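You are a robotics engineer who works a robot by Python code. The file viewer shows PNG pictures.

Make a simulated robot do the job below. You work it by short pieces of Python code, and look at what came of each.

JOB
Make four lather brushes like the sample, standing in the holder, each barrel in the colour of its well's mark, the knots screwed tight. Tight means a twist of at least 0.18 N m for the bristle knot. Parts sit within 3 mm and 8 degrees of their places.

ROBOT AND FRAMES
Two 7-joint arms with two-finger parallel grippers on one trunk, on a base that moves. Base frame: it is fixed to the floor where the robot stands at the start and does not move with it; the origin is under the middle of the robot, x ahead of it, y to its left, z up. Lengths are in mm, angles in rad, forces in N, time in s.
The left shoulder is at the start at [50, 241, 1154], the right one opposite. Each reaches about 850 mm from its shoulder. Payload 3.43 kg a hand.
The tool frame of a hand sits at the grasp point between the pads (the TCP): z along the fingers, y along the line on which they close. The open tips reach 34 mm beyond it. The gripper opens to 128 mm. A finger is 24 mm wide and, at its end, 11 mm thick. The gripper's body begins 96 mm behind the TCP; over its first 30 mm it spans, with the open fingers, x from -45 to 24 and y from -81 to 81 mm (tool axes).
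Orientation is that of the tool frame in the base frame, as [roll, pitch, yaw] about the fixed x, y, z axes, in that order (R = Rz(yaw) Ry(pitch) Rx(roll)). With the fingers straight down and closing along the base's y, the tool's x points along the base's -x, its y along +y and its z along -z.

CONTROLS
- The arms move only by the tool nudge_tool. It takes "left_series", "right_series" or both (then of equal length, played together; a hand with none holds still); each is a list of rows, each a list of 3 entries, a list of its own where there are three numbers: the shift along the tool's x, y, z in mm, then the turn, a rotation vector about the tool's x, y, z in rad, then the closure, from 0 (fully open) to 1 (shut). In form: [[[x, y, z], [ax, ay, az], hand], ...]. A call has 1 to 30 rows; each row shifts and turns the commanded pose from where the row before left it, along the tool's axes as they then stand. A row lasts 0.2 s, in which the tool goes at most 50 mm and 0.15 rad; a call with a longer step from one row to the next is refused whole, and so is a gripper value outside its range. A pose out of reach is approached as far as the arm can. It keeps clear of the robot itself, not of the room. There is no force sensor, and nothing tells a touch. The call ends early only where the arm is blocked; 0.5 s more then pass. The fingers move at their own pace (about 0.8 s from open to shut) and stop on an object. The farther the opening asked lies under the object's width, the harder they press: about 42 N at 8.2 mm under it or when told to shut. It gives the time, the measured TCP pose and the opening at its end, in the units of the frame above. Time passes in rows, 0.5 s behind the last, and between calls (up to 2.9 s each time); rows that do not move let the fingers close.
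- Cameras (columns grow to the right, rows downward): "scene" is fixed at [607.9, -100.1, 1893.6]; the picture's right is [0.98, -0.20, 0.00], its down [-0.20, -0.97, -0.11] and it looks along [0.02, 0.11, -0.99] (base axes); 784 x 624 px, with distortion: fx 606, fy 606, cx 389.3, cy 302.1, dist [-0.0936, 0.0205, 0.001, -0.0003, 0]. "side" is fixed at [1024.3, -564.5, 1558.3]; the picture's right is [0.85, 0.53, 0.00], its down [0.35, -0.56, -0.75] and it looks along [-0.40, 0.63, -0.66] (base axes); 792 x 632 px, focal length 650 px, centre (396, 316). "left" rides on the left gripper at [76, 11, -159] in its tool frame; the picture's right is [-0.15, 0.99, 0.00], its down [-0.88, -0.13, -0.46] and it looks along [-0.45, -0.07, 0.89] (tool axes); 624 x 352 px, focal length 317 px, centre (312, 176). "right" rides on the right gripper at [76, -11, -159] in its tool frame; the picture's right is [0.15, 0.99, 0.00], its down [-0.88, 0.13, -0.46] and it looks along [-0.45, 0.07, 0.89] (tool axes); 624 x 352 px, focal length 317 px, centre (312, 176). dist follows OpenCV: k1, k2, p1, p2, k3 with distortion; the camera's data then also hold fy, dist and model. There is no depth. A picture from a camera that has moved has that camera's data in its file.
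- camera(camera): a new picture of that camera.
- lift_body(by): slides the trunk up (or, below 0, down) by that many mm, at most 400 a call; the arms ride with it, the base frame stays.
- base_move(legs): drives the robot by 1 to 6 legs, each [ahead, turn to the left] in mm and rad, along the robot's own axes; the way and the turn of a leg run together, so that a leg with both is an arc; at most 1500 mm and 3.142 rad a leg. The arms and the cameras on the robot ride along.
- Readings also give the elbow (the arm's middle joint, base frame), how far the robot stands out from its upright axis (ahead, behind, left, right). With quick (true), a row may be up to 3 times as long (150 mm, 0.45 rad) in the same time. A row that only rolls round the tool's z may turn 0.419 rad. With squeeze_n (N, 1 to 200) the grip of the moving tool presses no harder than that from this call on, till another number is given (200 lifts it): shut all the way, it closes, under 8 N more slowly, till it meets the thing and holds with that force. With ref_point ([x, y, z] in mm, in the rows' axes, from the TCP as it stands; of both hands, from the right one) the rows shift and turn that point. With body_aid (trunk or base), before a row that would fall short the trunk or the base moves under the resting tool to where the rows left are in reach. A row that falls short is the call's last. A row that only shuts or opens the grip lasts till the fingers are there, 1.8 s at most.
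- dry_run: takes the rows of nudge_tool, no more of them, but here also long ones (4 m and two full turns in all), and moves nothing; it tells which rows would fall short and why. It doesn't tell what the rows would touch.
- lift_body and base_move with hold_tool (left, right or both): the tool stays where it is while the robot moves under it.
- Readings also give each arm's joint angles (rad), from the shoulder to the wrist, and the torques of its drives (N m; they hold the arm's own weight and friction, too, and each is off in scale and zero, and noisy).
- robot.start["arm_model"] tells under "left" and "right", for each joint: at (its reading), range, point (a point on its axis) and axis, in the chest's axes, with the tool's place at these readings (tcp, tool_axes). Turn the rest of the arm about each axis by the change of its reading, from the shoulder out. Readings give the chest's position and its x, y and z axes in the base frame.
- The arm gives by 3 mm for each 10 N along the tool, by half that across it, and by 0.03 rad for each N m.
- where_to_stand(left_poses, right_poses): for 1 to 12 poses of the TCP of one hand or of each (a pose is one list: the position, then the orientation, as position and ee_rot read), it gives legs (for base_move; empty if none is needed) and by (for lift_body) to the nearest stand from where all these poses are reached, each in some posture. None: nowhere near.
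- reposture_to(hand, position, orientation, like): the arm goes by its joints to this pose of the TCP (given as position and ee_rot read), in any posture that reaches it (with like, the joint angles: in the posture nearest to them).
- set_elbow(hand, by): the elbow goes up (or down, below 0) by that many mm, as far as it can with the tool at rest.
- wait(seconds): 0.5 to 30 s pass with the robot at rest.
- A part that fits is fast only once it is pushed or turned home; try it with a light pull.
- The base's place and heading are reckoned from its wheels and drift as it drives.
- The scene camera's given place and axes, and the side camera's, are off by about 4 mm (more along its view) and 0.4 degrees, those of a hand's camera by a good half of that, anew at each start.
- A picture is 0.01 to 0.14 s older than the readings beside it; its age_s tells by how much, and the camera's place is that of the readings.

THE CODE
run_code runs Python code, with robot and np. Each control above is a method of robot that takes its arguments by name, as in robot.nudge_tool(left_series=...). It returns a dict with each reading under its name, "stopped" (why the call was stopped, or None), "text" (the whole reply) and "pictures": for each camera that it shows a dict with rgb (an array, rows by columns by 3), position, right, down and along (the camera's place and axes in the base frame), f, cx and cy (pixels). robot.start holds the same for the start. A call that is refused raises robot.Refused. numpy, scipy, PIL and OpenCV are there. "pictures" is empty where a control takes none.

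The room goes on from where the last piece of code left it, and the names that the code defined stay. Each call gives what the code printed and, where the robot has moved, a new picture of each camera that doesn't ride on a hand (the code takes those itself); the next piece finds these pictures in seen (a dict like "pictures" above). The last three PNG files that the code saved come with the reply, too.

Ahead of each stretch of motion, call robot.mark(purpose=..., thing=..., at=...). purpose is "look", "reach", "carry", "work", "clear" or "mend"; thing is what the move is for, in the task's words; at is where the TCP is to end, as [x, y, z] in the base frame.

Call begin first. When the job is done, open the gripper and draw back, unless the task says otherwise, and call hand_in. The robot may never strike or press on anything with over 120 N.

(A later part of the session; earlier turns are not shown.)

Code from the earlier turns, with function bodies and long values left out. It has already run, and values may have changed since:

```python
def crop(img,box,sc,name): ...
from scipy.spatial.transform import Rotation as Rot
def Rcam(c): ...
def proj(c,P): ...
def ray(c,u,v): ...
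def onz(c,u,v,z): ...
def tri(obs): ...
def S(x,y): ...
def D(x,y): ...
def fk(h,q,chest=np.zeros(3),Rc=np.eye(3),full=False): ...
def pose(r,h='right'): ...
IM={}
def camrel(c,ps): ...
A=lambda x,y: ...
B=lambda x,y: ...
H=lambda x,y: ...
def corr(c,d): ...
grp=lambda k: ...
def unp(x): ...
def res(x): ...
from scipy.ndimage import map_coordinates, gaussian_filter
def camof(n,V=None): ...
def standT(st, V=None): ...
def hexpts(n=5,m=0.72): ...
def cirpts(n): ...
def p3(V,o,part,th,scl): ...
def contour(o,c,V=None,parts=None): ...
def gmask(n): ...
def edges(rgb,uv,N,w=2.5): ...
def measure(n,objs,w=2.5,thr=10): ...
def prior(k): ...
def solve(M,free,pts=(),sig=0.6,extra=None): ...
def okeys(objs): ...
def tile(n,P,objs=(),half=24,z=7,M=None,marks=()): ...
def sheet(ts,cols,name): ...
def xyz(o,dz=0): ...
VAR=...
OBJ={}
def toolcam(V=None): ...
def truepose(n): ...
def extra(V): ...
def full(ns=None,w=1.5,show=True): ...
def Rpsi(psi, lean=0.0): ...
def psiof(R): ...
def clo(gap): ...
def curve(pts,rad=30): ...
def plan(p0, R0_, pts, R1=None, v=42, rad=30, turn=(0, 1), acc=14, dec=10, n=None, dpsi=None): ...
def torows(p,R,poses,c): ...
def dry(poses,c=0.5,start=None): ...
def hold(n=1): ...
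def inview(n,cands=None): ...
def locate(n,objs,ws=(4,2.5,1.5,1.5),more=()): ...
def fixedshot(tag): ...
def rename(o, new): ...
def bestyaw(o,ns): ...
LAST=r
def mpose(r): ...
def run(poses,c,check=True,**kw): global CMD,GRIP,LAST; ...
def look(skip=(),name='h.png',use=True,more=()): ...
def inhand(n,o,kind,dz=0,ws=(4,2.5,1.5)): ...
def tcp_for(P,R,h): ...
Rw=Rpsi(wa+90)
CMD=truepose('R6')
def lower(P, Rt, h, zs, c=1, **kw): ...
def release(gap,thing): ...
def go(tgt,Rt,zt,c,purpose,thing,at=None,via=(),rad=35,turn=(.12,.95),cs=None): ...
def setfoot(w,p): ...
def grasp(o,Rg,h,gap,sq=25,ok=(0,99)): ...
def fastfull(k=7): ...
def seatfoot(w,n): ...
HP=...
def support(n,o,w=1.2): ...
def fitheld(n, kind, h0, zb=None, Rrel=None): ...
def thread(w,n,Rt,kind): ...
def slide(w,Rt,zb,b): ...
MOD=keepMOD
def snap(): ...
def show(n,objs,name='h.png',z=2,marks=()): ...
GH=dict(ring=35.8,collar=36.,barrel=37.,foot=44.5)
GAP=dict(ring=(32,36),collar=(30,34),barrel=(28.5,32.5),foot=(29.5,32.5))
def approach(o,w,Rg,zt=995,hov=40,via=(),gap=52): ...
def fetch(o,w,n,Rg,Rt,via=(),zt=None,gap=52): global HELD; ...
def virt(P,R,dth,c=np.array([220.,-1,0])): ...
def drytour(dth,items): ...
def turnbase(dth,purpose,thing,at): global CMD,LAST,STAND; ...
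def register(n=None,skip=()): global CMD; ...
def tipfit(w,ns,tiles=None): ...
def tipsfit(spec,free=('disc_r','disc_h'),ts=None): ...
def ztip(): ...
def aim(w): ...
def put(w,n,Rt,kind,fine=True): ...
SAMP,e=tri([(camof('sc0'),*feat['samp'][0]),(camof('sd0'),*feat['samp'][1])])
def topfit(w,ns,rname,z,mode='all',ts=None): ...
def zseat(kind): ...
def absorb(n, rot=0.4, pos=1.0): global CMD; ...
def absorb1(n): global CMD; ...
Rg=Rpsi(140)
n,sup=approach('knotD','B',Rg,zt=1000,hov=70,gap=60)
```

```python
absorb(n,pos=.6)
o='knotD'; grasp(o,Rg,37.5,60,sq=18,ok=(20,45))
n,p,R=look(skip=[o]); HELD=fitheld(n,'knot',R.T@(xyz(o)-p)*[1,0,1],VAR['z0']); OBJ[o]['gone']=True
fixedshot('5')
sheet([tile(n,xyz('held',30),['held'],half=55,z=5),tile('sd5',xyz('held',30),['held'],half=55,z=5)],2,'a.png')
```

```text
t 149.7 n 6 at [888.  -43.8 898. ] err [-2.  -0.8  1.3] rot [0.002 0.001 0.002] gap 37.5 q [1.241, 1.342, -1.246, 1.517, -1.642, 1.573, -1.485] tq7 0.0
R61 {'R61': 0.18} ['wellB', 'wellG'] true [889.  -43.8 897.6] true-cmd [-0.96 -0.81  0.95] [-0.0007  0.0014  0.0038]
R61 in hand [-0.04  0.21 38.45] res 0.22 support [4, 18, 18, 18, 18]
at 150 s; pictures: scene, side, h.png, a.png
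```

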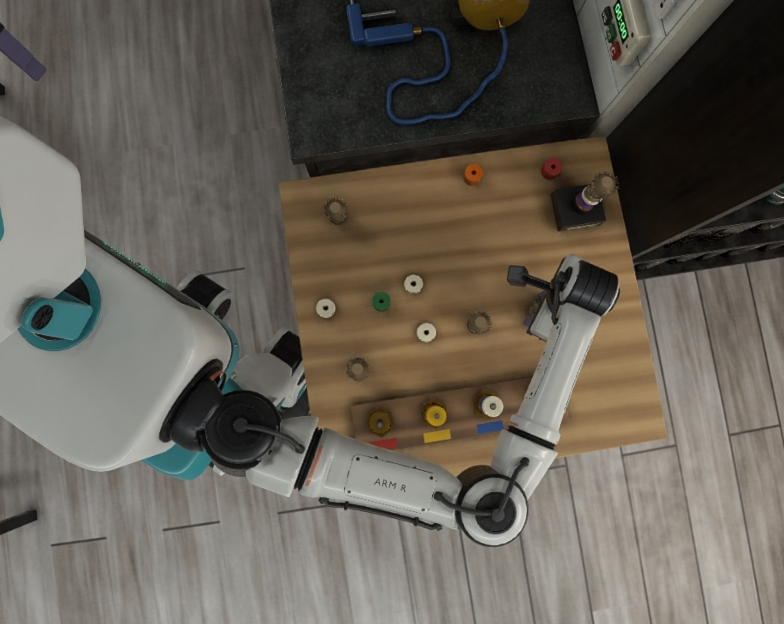

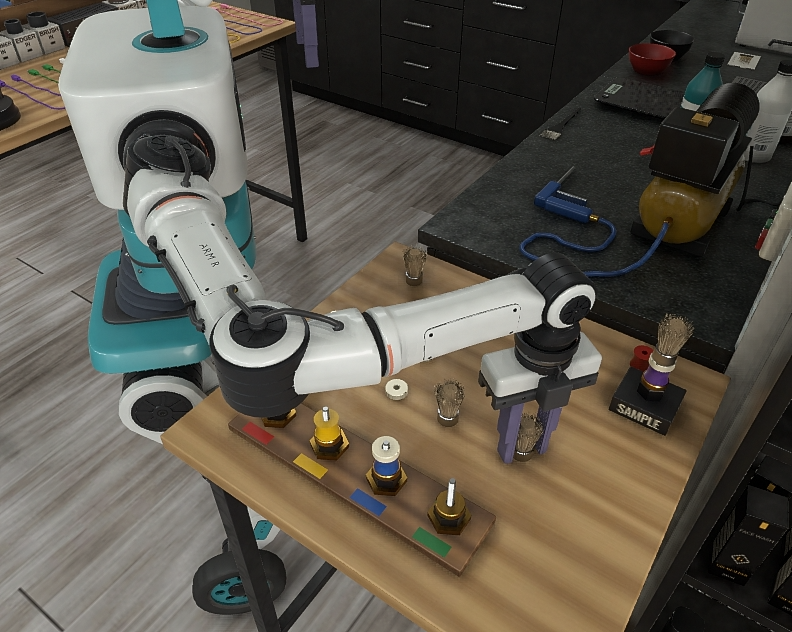

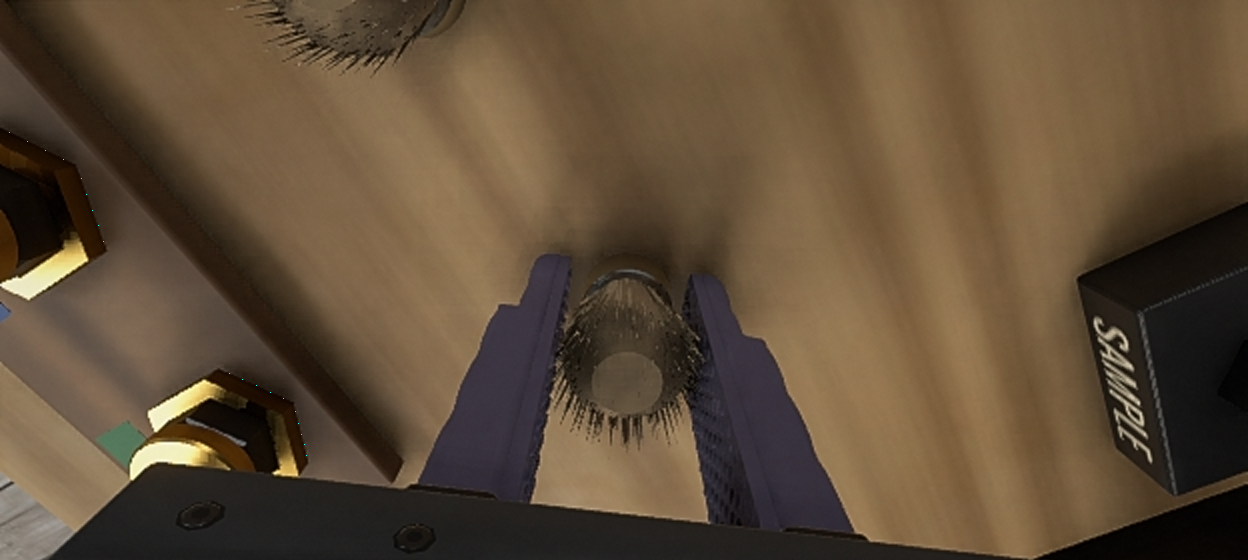

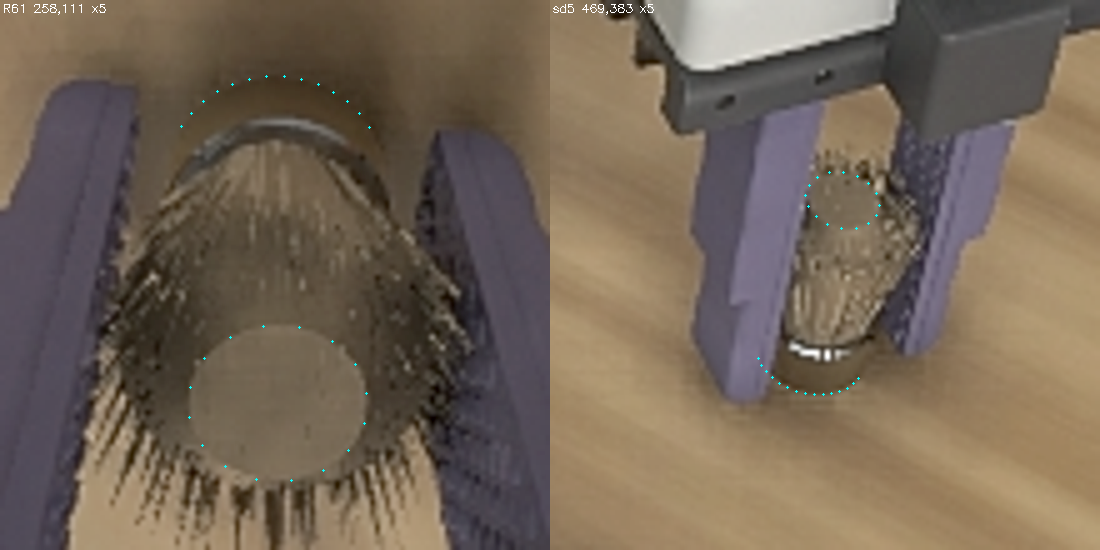

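```python
Rk=Rpsi(208); w='B'
tgt=tcp_for([*aim(w),ztip()+7],Rk,HELD)
go(tgt,Rk,tgt[2]+6,1,'carry','bristle knot onto the blue brush',at=tcp_for([*aim(w),ztip()],Rk,HELD),rad=45,turn=(.05,.95))
n,p,R=look(skip=['mark'+w,'well'+w]); h=fitheld(n,'knot',HELD); b=p+R@h; print('bottom-tip',(b-[*aim(w),ztip()]).round(2))
fixedshot('6')
sheet([tile(n,b+[0,0,10],['held'],half=55,z=5),tile('sd6',b+[0,0,10],['held'],half=55,z=5)],2,'a.png')
```

```text
t 152.6 n 12 at [ 769.2 -181.7  991.4] err [ 0.8 -1.3 -0.6] rot [-0.001  0.     0.002] gap 37.5 q [1.489, 1.936, -1.265, 2.047, -1.438, 1.761, -2.707] tq7 0.03
R62 {'R62': 0.16} ['collarB', 'collarC', 'green', 'wellY', 'knotC', 'markG'] true [ 768.6 -182.4  992.8] true-cmd [ 0.18 -2.05  0.75] [-0.0014  0.0011  0.0025]
R62 in hand [-0.23  0.28 38.45] res 0.27 support [16, 23, 23, 23, 7]
bottom-tip [ 0.27 -1.95  7.75]
at 153 s; pictures: scene, side, h.png, a.png
```

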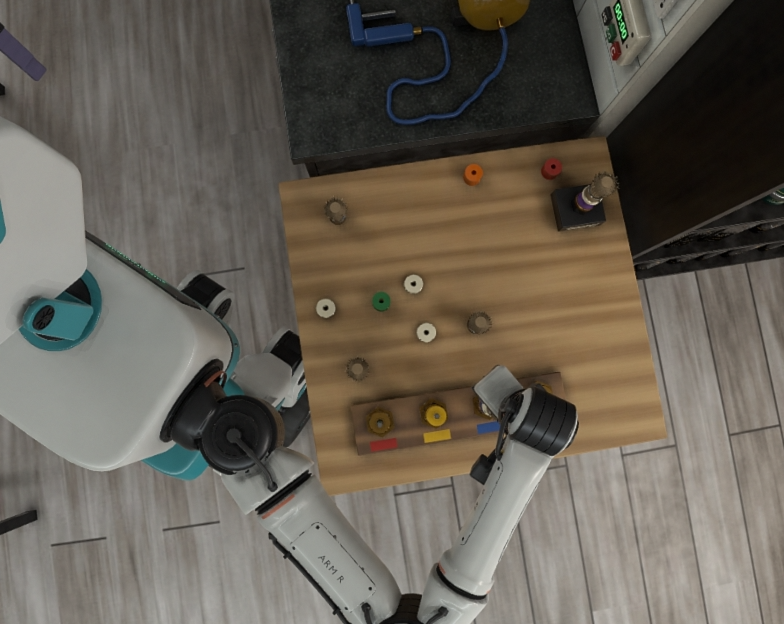

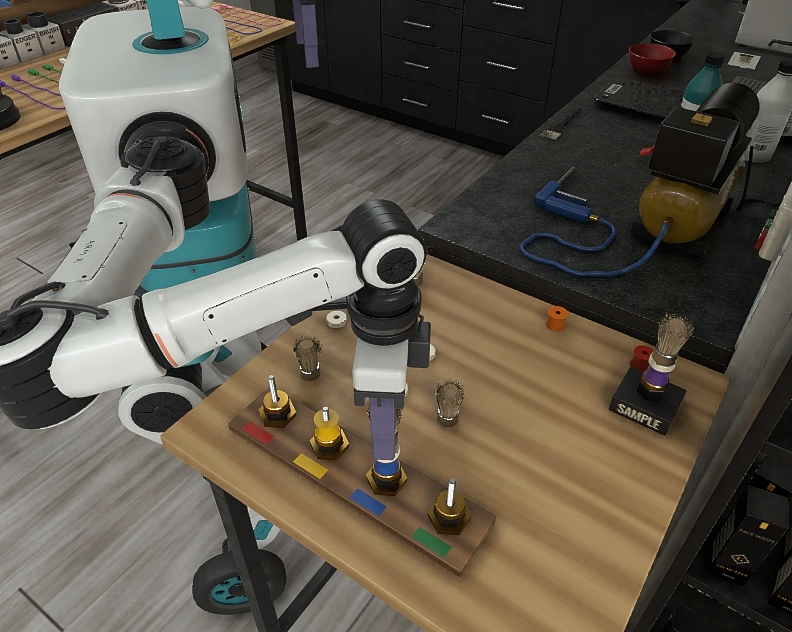

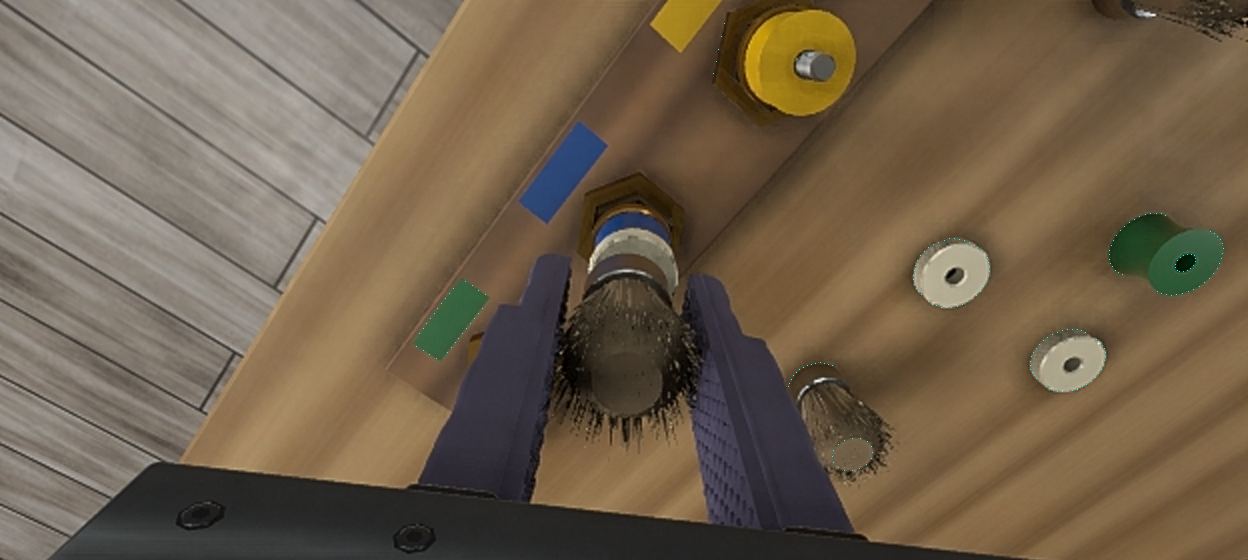

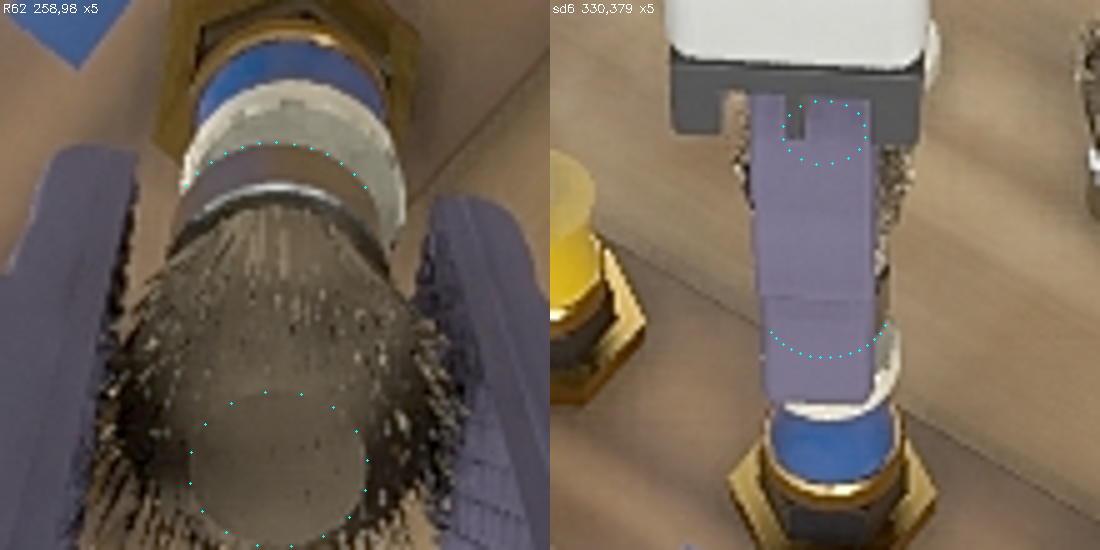

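```python
HELD=h; VAR[('footB','x')]-=.3
absorb1(n); zt=ztip(); P=aim(w)
lower(P,Rk,HELD,[zt+4.5,zt+2.2])
n,p,R=look(name=None); print('bottom-tip',(p+R@HELD-[*P,zt]).round(2)); absorb(n,pos=.8,rot=.2)
lower(P,Rk,HELD,[zt+.7,zt-1,zt-3])
n,p,R=look(name=None); h=fitheld(n,'knot',HELD); b=p+R@HELD; print('bottom-tip',(b-[*P,zt]).round(2),(h-HELD).round(2))
sheet([tile(n,b+[0,0,10],['held'],half=55,z=5)],1,'a.png')
```

```text
t 153.3 n 2 at [ 766.9 -180.5  988.8] err [-1.1  0.1  1.6] rot [-0.001  0.     0.002] gap 37.5 q [1.484, 1.937, -1.278, 2.054, -1.443, 1.745, -2.7] tq7 -0.08
R63 {'R63': 0.21} ['collarB', 'collarC', 'green', 'wellY', 'wellB', 'knotC', 'markB', 'markG'] true [ 767.5 -180.9  988.4] true-cmd [-0.47 -0.39  1.13] [-0.0024  0.      0.001 ]
bottom-tip [-0.47 -0.48  3.33]
t 154.3 n 3 at [ 767.2 -180.5  981.6] err [-0.8  0.1 -0.4] rot [-0.003 -0.     0.002] gap 37.5 q [1.475, 1.939, -1.29, 2.056, -1.45, 1.724, -2.702] tq7 0.0
R64 {'R64': 0.2} ['collarB', 'collarC', 'green', 'wellY', 'wellB', 'knotC', 'markB', 'markG'] true [ 768.5 -180.7  983.1] true-cmd [ 0.48 -0.12  1.02] [-0.0023 -0.0012  0.0011]
R64 in hand [-0.14  0.27 38.45] res 0.23 support [7, 19, 19, 19, 14]
bottom-tip [ 0.53 -0.2  -1.98] [ 0.09 -0.01 -0.  ]
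at 154 s; pictures: scene, side, a.png
```

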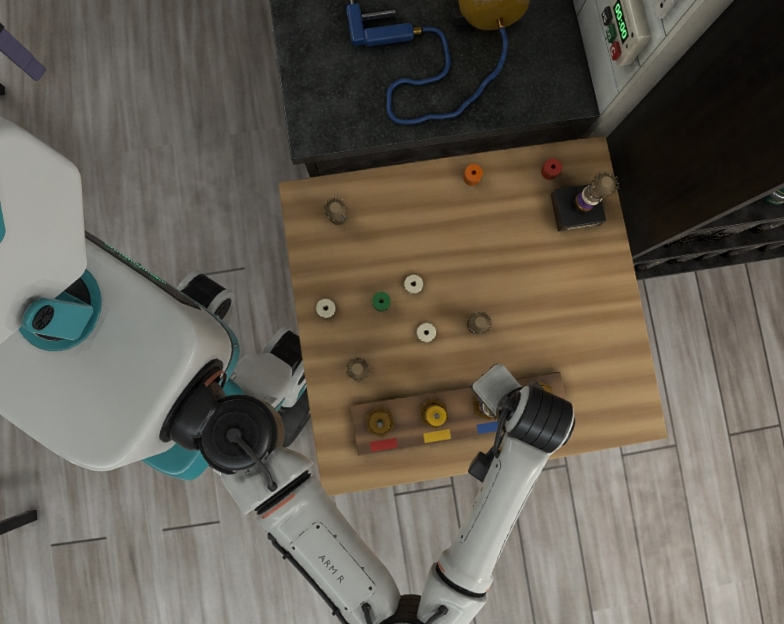

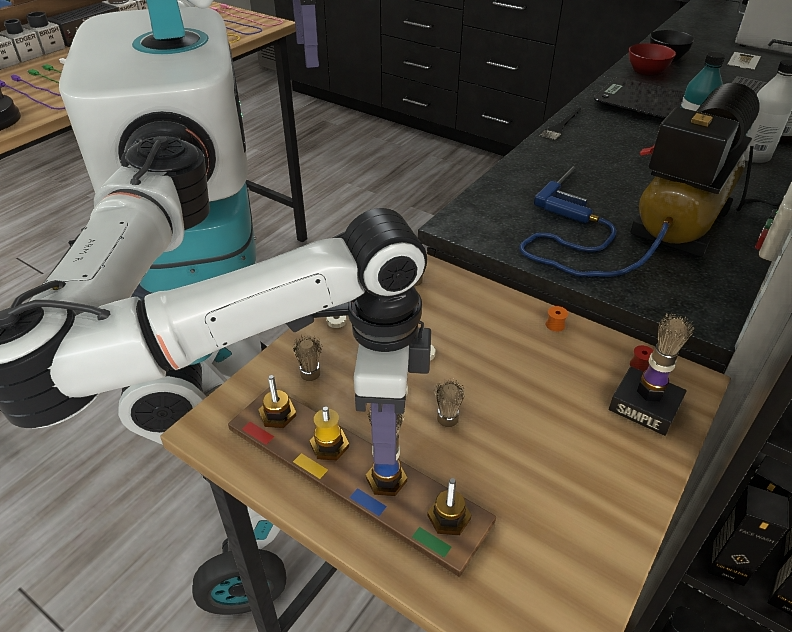

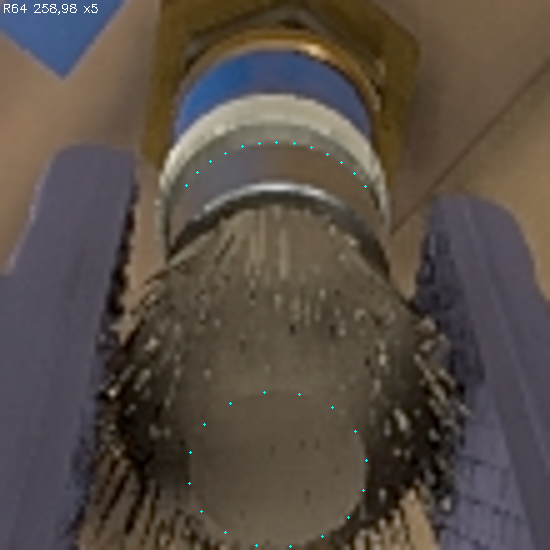

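```python
def twist(rows,c=1,**kw):
    # rows: (down mm, clockwise rad)
    p,R=CMD; ps=[]
    for dz,a in rows:
        p=p+R@[0,0,dz]; R=R@Rot.from_rotvec([0,0,a]).as_matrix(); ps.append((p,R))
    return run(ps,c,**kw)
def kstate(name=None):
    n,p,R=look(name=name); h=fitheld(n,'knot',HELD); b=p+R@HELD
    print('knot above collar',round(b[2]-zseat('knot'),2),'side',(b[:2]-aim(w)).round(2),'press',round(p[2]-CMD[0][2],2),'psi',round(psiof(R),1)); return n,b
absorb(n,pos=.3,rot=.2)
robot.mark(purpose='work',thing='screw the bristle knot onto the blue brush',at=(CMD[0]-[0,0,6]).tolist())
twist([(1.3,.14)]+[(0,.35)]*4+[(.7,.14)]+[(0,.35)]*4,squeeze_n=12)
n,b=kstate('h.png')
```

```text
t 156.8 n 10 at [ 767.3 -180.6  982.9] err [-0.9  0.   2.6] rot [ 0.005 -0.002  0.   ] gap 37.6 q [1.398, 1.953, -1.246, 2.059, -1.435, 1.681, 0.37] tq7 0.04
R65 {'R65': 0.24} ['collarC', 'green', 'wellR', 'wellB', 'wellG', 'knotA', 'markY', 'markB', 'markG'] true [ 768.6 -179.6  982.1] true-cmd [0.48 0.98 1.76] [ 0.0027 -0.0024  0.0025]
R65 in hand [-0.43  0.25 38.45] res 0.32 support [6, 21, 21, 14, 14]
knot above collar 5.27 side [0.61 0.31] press 1.76 psi 31.7
at 157 s; pictures: scene, side, h.png
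```

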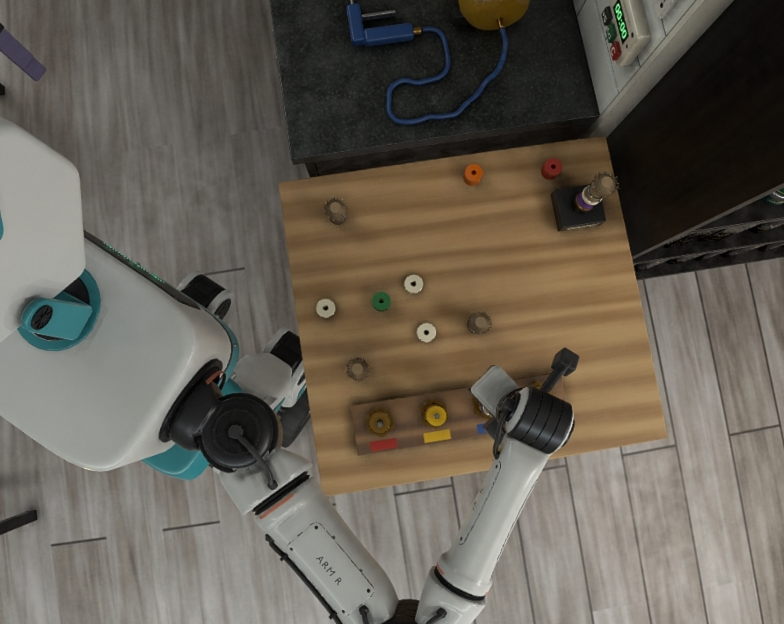

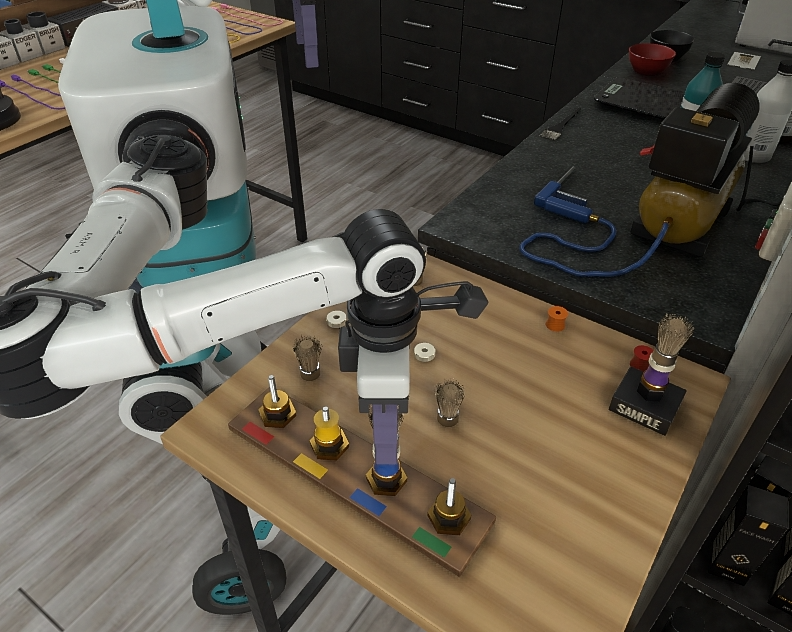

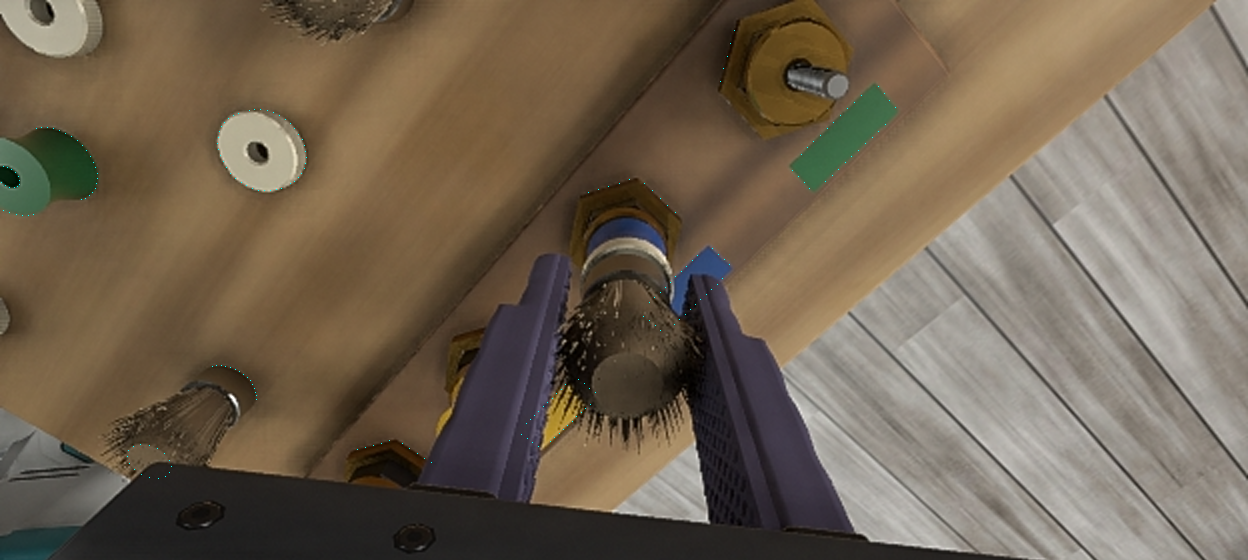

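```python
twist([(.6,.14)]+[(0,.36)]*3+[(.5,.14)]+[(0,.36)]*3)
n,b=kstate('h.png'); fixedshot('7')
sheet([tile(n,b+[0,0,10],['held'],half=55,z=5),tile('sd7',b+[0,0,0],['held'],half=40,z=7)],2,'a.png')
```

```text
t 158.9 n 8 at [ 767.6 -178.1  980.4] err [-0.6  2.5  1.2] rot [ 0.004 -0.002 -0.005] gap 37.6 q [1.304, 1.965, -1.182, 2.059, -1.414, 1.644, 2.813] tq7 0.04
R66 {'R66': 0.2} ['collarA', 'wellR', 'wellY', 'wellB', 'wellG', 'knotA', 'knotC', 'markR', 'markY', 'markB', 'markG'] true [ 768.6 -180.3  981.3] true-cmd [0.44 0.29 2.01] [ 0.0035 -0.0009 -0.0045]
R66 in hand [-0.08  0.17 38.45] res 0.24 support [5, 25, 25, 25, 16]
knot above collar 4.42 side [0.36 0.32] press 2.01 psi 251.5
at 159 s; pictures: scene, side, h.png, a.png
```

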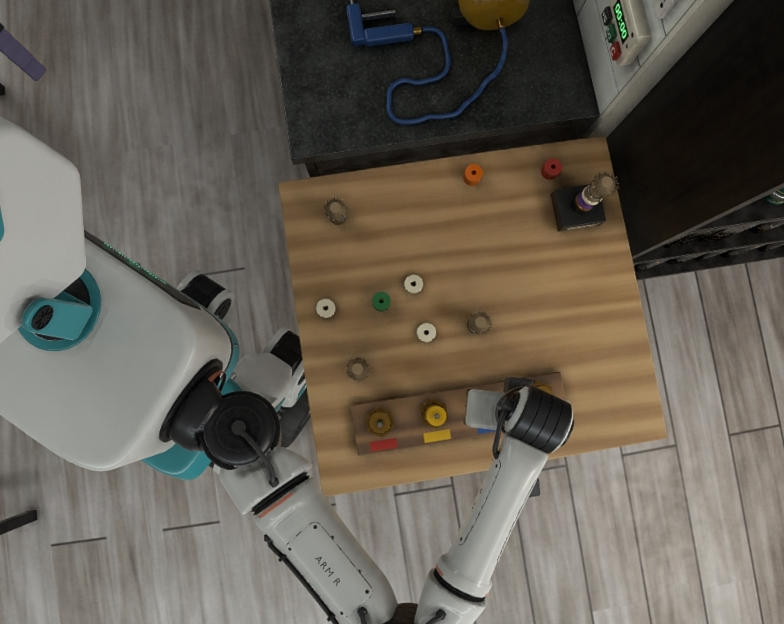

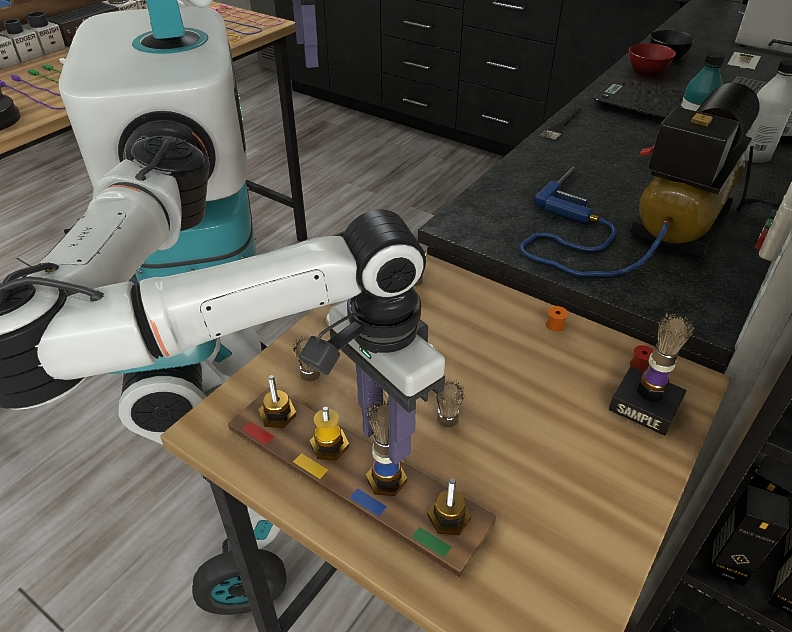

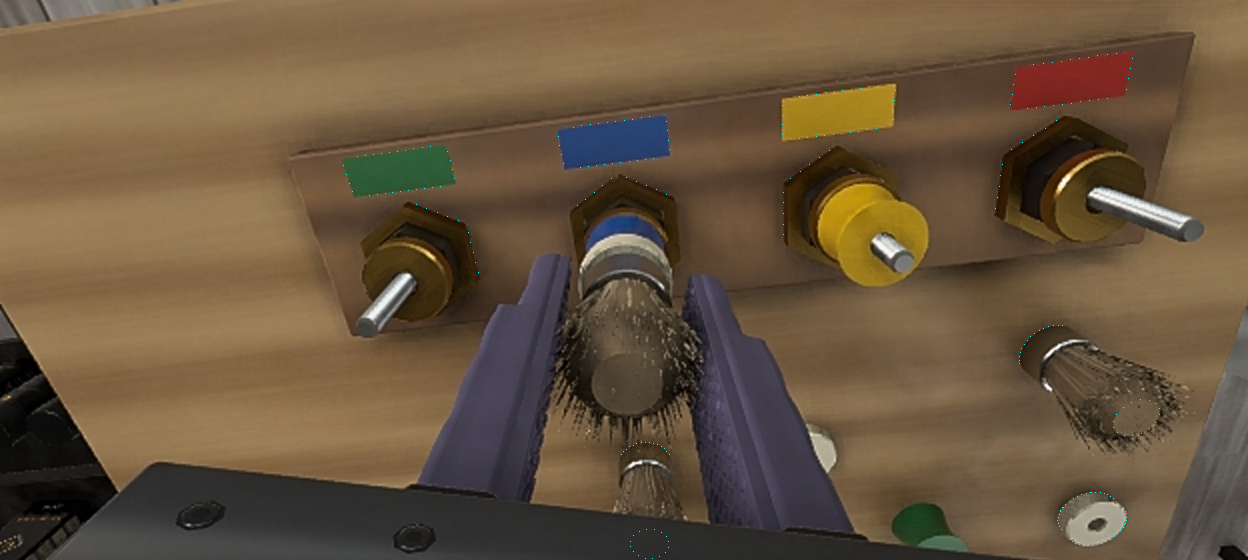

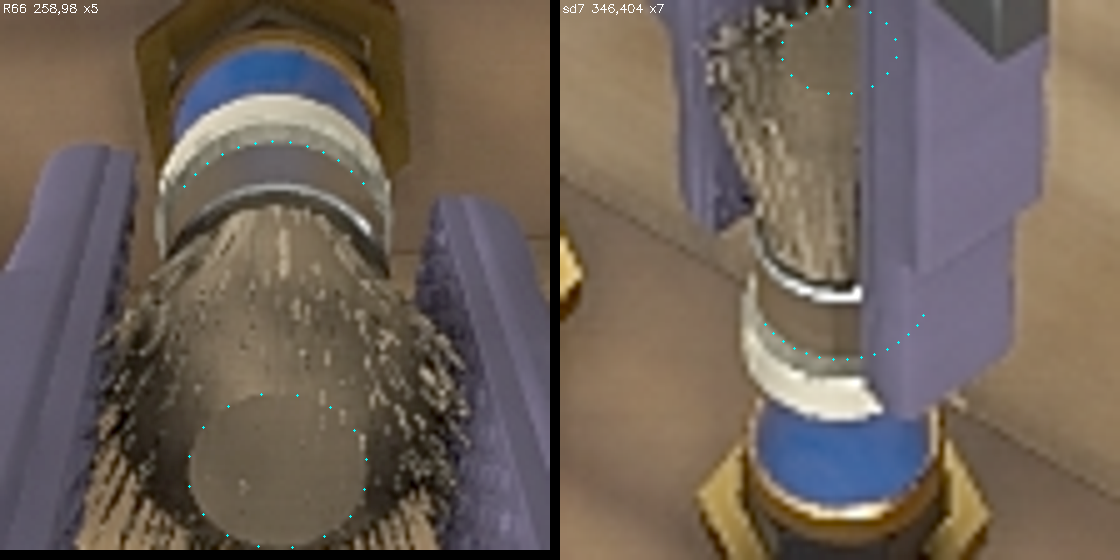

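```python
def q7(): return LAST['right_joint angles'][6]
def rollrows(a):
    sg=np.sign(a); a=abs(a)
    if a<.5: k=int(np.ceil(a/.2)); return [(0,sg*a/k)]*k
    k=int(np.ceil((a-.4)/.41)); return [(0,sg*.2)]+[(0,sg*(a-.4)/k)]*k+[(0,sg*.2)]
def regrip(n,back=None,sq=12):
    global CMD
    p,R=truepose(n); up=float(np.clip(p[2]-CMD[0][2],0,3.5))
    back=q7()+2.8 if back is None else back
    rows=[(0,0),(-up,-.12)]+rollrows(-(back-.12))+[(0,0)]
    twist(rows,c=[clo(52)]*(len(rows)-1)+[1],squeeze_n=sq)
def stroke(a=None,pre=1.3,pitch=2.05):
    a=2.8-q7() if a is None else a; adv=pitch*a/2/np.pi
    k=int(np.ceil((a-.42)/2/.41)); m=(a-.42)/2/k
    twist([(pre+adv*.4,.14)]+[(0,m)]*k+[(adv*.6,.14)]+[(0,m)]*k+[(0,.14)])
def regripped():
    global HELD
    n,p,R=look(name=None); HELD=R.T@(np.array([*KB[:2],KB[2]])-p); h=fitheld(n,'knot',HELD,KB[2]); HELD=h; return n
KB=b.copy()
regrip(n); n=regripped(); absorb(n,pos=.5,rot=.2)
stroke(); n,b=kstate(); KB=b.copy(); fixedshot('8')
sheet([tile(n,b+[0,0,10],['held'],half=55,z=5),tile('sd8',b+[0,0,0],['held'],half=40,z=7)],2,'a.png')
```

```text
t 164.4 n 18 at [ 767.9 -177.8  980.4] err [-0.3  2.8 -0.8] rot [0.005 0.005 0.001] gap 37.8 q [1.501, 1.939, -1.318, 2.054, -1.454, 1.723, -2.796] tq7 0.03
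R67 {'R67': 0.18} ['collarB', 'collarC', 'green', 'wellY', 'wellB', 'knotA', 'markB', 'markG'] true [ 768.6 -179.9  981.3] true-cmd [0.4  0.67 0.06] [0.0063 0.0038 0.001 ]
R67 in hand [ 0.13 -0.16 38.5 ] res 0.14 support [10, 21, 21, 21, 14]
t 168.2 n 17 at [ 768.6 -178.7  979.2] err [0.2 1.5 1. ] rot [ 0.004 -0.002 -0.003] gap 37.8 q [1.292, 1.967, -1.175, 2.058, -1.408, 1.637, 2.789] tq7 0.03
R68 {'R68': 0.23} ['collarA', 'wellR', 'wellY', 'wellB', 'wellG', 'knotA', 'knotC', 'markR', 'markY', 'markB', 'markG'] true [ 768.7 -180.1  979.8] true-cmd [0.38 0.11 1.62] [ 0.0036 -0.0034  0.0003]
R68 in hand [ 0.1   0.33 38.5 ] res 0.17 support [9, 23, 23, 15, 15]
knot above collar 2.89 side [0.88 0.05] press 1.62 psi 252.7
at 168 s; pictures: scene, side, a.png
```

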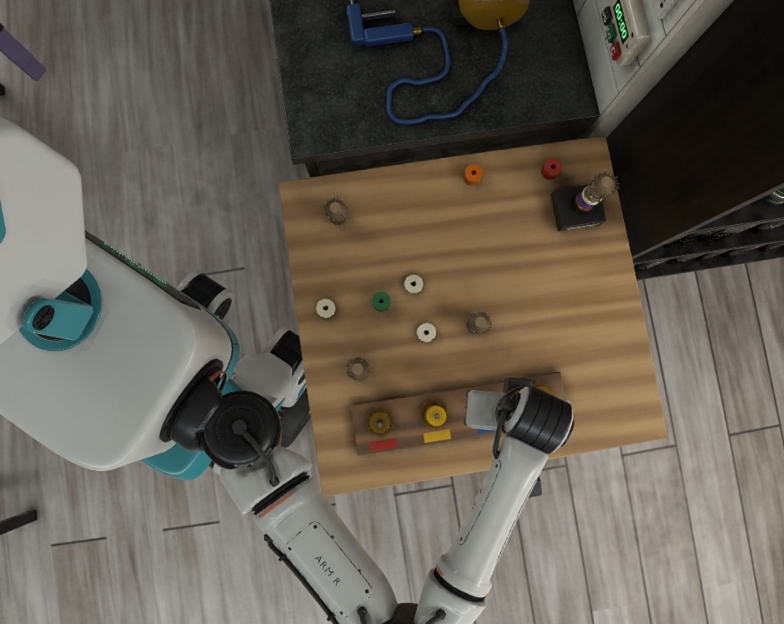

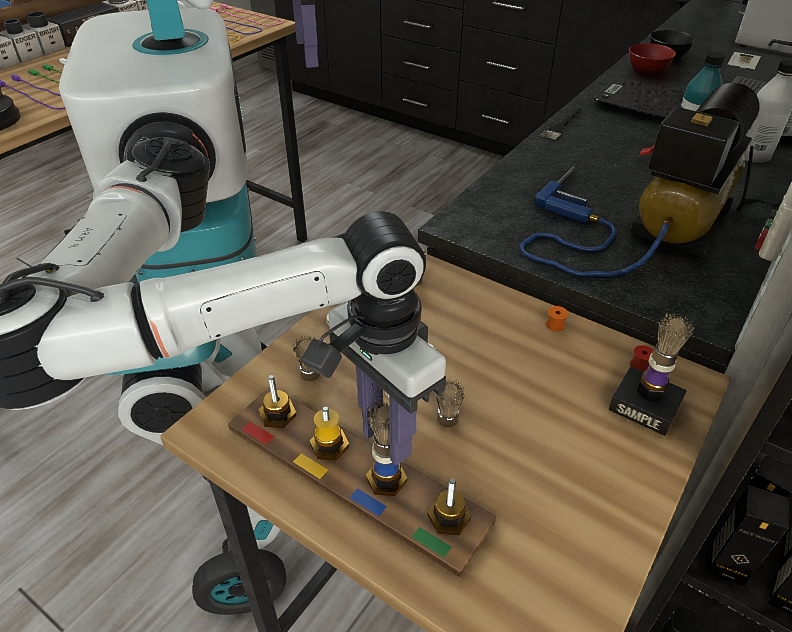

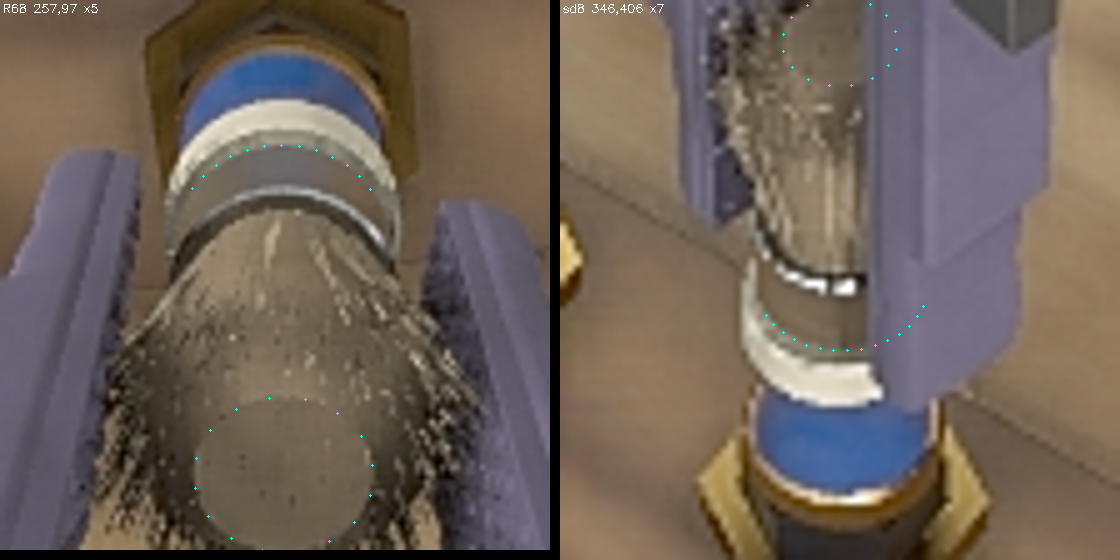

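```python
def kpolar(n,h):
    m=toolcam(); g=IM[n]['cam']['rgb'].astype(float).mean(2); g=np.log(g+15); g=gaussian_filter(g,.6)-gaussian_filter(g,2.)
    th=np.radians(np.arange(0,360,1.)); rs=np.arange(2,20,.4); out=[]
    for r_ in rs:
        z=VAR['knot_h']-(0 if r_<9 else (r_-9)**2*.07)
        q=proj(m,np.stack([h[0]+r_*np.cos(th),h[1]+r_*np.sin(th),np.full(360,h[2]-z)],1))-.5
        v=map_coordinates(g,[q[:,1],q[:,0]],order=1); v=v-v.mean(); out.append(v/(v.std()+.01))
    return np.array(out)
def slip(n1,n2,h=None):
    h=HELD if h is None else h; A_,B_=kpolar(n1,h),kpolar(n2,h)
    c=np.array([(A_*np.roll(B_,-k,1)).mean() for k in range(360)]); k=int(c.argmax())
    print('knot turned in the hand by',(k+180)%360-180,'deg; match',c.max().round(2),'at zero',c[0].round(2),'noise',c.std().round(2)); return (k+180)%360-180,c
slip('R64','R66');slip('R67','R68');slip('R66','R67')
regrip(n); n1=regripped(); absorb(n1,pos=.5,rot=.2)
stroke(pitch=1.75); n,b=kstate(); KB=b.copy(); slip(n1,n); fixedshot('9')
sheet([tile(n,b+[0,0,10],['held'],half=55,z=5),tile('sd9',b+[0,0,0],['held'],half=40,z=7)],2,'a.png')
```

```text
knot turned in the hand by 0 deg; match 0.33 at zero 0.33 noise 0.06
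knot turned in the hand by 0 deg; match 0.31 at zero 0.31 noise 0.05
knot turned in the hand by -10 deg; match 0.11 at zero 0.09 noise 0.04
t 173.7 n 18 at [ 768.7 -178.9  978.2] err [ 0.4  1.3 -1.6] rot [ 0.002 -0.002  0.004] gap 36.7 q [1.491, 1.946, -1.319, 2.061, -1.461, 1.709, -2.794] tq7 0.04
R69 {'R69': 0.18} ['collarB', 'collarC', 'green', 'wellY', 'wellB', 'knotA', 'markB', 'markG'] true [ 768.9 -181.   978.6] true-cmd [ 0.52 -0.73 -1.18] [ 0.0027 -0.0038  0.0041]
R69 in hand [-0.13  0.26 37.33] res 0.25 support [6, 15, 18, 14, 14]
t 177.7 n 17 at [ 768.6 -179.   975.6] err [ 0.   1.6 -0.7] rot [-0.002  0.004 -0.003] gap 36.7 q [1.288, 1.963, -1.176, 2.056, -1.412, 1.637, 2.796] tq7 0.06
R70 {'R70': 0.2} ['collarA', 'wellR', 'wellY', 'wellB', 'wellG', 'knotA', 'knotC', 'markR', 'markY', 'markB', 'markG'] true [ 769.2 -180.1  976.7] true-cmd [0.61 0.48 0.4 ] [-0.0008  0.0037 -0.0007]
R70 in hand [-0.77  0.12 37.33] res 0.26 support [23, 22, 22, 15, 15]
knot above collar 1.02 side [0.81 0.29] press 0.4 psi 252.4
knot turned in the hand by -1 deg; match 0.23 at zero 0.22 noise 0.05
at 178 s; pictures: scene, side, a.png
```

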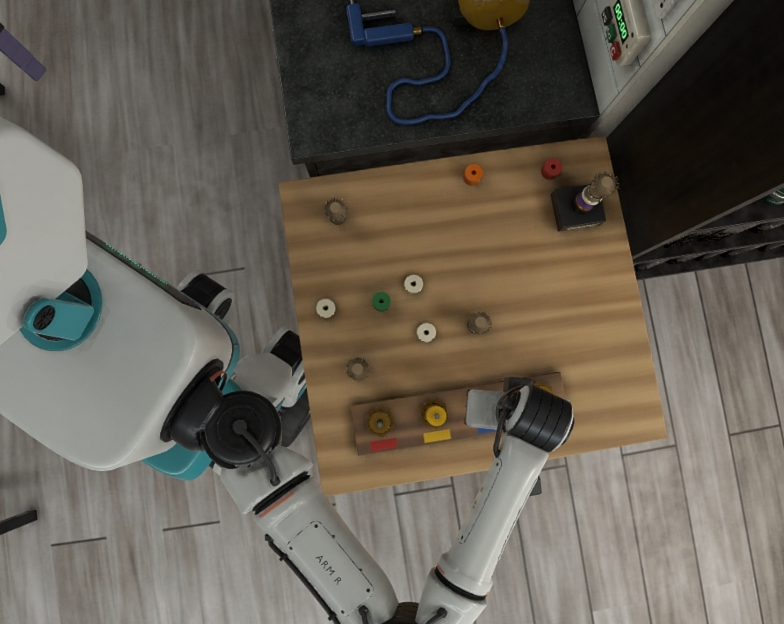

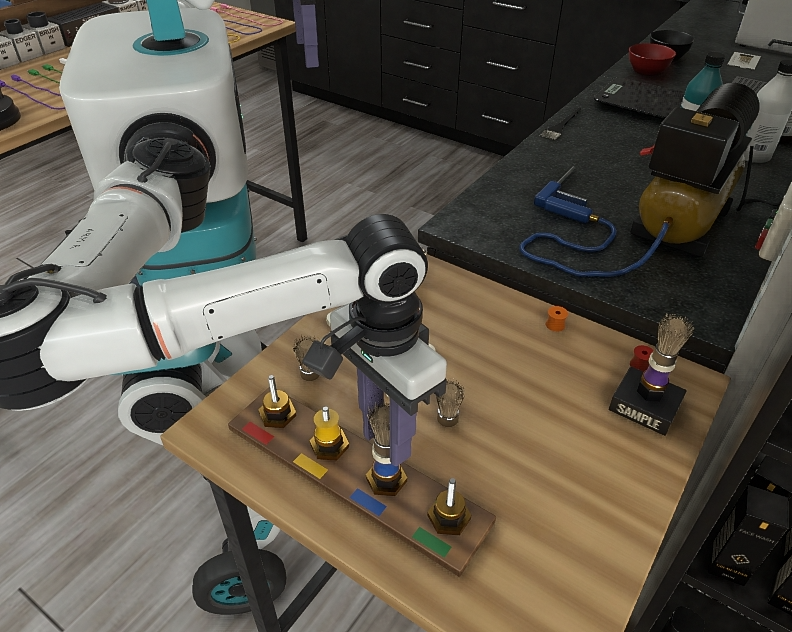

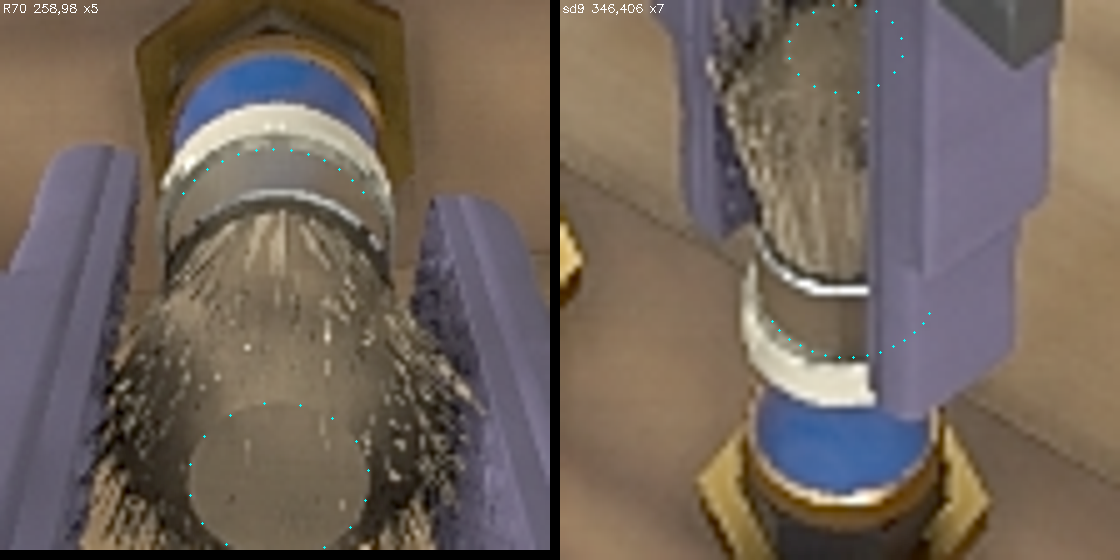

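```python
regrip(n); n1=regripped(); absorb(n1,pos=.5,rot=.2)
stroke(a=2.8,pitch=1.8); n,b=kstate(); KB=b.copy(); sl,c=slip(n1,n); t1=tile(n1,b+[0,0,25],[],half=50,z=5)
if abs(sl)<4 and LAST['right_joint torques'][6]<.2:
    stroke(pitch=1.,pre=0); n,b=kstate(); KB=b.copy(); sl,c=slip(n1,n)
sheet([t1,tile(n,b+[0,0,25],[],half=50,z=5)],2,'a.png')
```

```text
t 183.4 n 18 at [ 768.1 -178.9  975.2] err [-0.5  1.7 -1.5] rot [ 0.001  0.004 -0.001] gap 37.4 q [1.463, 1.941, -1.297, 2.058, -1.449, 1.707, -2.789] tq7 -0.04
R71 {'R71': 0.2} ['collarB', 'collarC', 'green', 'wellY', 'wellB', 'knotA', 'markB', 'markG'] true [ 768.  -179.8  976.9] true-cmd [-0.59  0.78  0.15] [ 0.0004  0.0024 -0.0024]
R71 in hand [-0.73  0.25 37.48] res 0.36 support [7, 19, 19, 13, 13]
t 185.7 n 9 at [ 766.7 -180.6  976.1] err [-1.6 -0.3  1.4] rot [-0.002 -0.002 -0.006] gap 37.4 q [1.388, 1.955, -1.248, 2.065, -1.44, 1.67, 0.014] tq7 0.08
R72 {'R72': 0.18} ['collarC', 'wellR', 'wellY', 'wellB', 'wellG', 'knotA', 'markR', 'markY', 'markB', 'markG'] true [ 768.  -179.3  975.9] true-cmd [-0.32  0.89  1.18] [-0.0041 -0.0031 -0.004 ]
R72 in hand [-0.42  0.21 37.48] res 0.54 support [8, 19, 19, 19, 5]
knot above collar 0.02 side [-0.22  0.03] press 1.18 psi 52.4
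knot turned in the hand by 0 deg; match 0.35 at zero 0.35 noise 0.05
t 188.0 n 9 at [ 767.  -179.   974.5] err [-1.3  1.2  0.2] rot [ 0.002 -0.004 -0.005] gap 37.4 q [1.285, 1.969, -1.182, 2.065, -1.415, 1.625, 2.791] tq7 0.04
R73 {'R73': 0.24} ['collarA', 'wellR', 'wellY', 'wellB', 'wellG', 'knotA', 'knotC', 'markR', 'markY', 'markB', 'markG'] true [ 768.2 -179.7  975.3] true-cmd [-0.16  0.52  0.99] [ 0.0013 -0.0044 -0.0043]
R73 in hand [-0.5   0.52 37.48] res 0.53 support [4, 20, 20, 14, 14]
knot above collar -0.61 side [0.22 1.37] press 0.99 psi 252.8
knot turned in the hand by 0 deg; match 0.3 at zero 0.3 noise 0.06
at 188 s; pictures: scene, side, a.png
```

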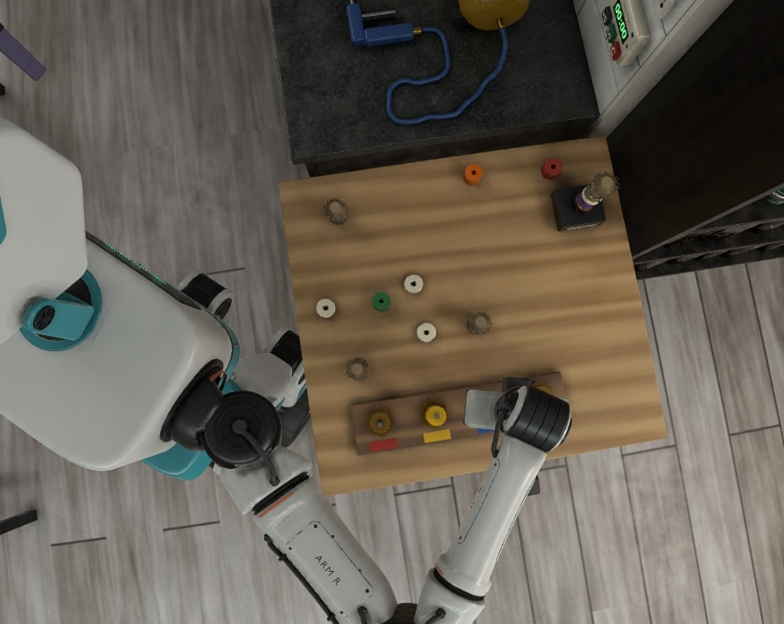

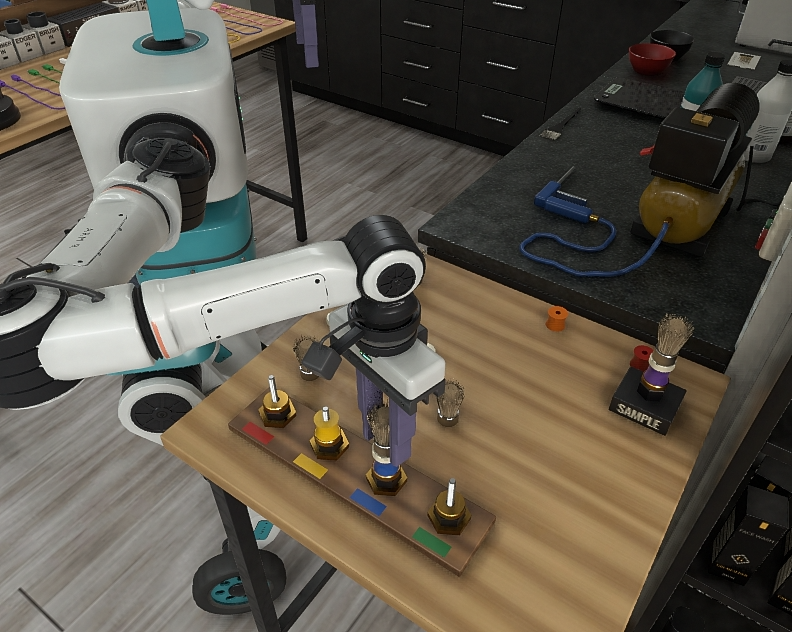

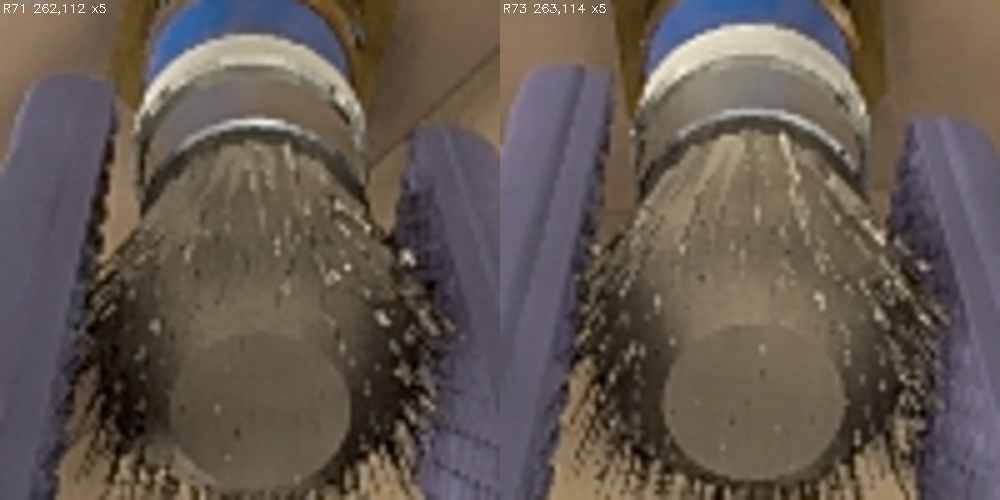

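```python
fixedshot('10')
P=np.array([*aim('B'),zseat('knot')])
sheet([tile(k,P+[0,0,3],[],half=24,z=8) for k in('sd7','sd8','sd9','sd10')]+[tile('sd10',[SAMP[0],SAMP[1],SAMP[2]-60.5+3],[],half=24,z=8)],3,'a.png')
def prof(k):
    c=camof(k); az=np.radians(-56-25); zs=np.arange(-16,26,.25)
    out=0
    for da in(-.15,0,.15):
        q=proj(c,np.stack([np.full(len(zs),P[0]+15*np.cos(az+da)),np.full(len(zs),P[1]+15*np.sin(az+da)),P[2]+zs],1))-.5
        out=out+map_coordinates(IM[k]['cam']['rgb'].astype(float).mean(2),[q[:,1],q[:,0]],order=1)/3
    g=np.gradient(out); m=zs>10; 
    return 'rim highlight',zs[m][out[m].argmax()],'collar bottom',zs[zs<-5][g[zs<-5].argmax()]
for k in('sd7','sd8','sd9','sd10'): print(k,prof(k))
```

```text
sd7 ('rim highlight', np.float64(22.0), 'collar bottom', np.float64(-10.75))
sd8 ('rim highlight', np.float64(20.5), 'collar bottom', np.float64(-12.0))
sd9 ('rim highlight', np.float64(19.75), 'collar bottom', np.float64(-11.75))
sd10 ('rim highlight', np.float64(19.0), 'collar bottom', np.float64(-10.75))
at 188 s; pictures: a.png
```

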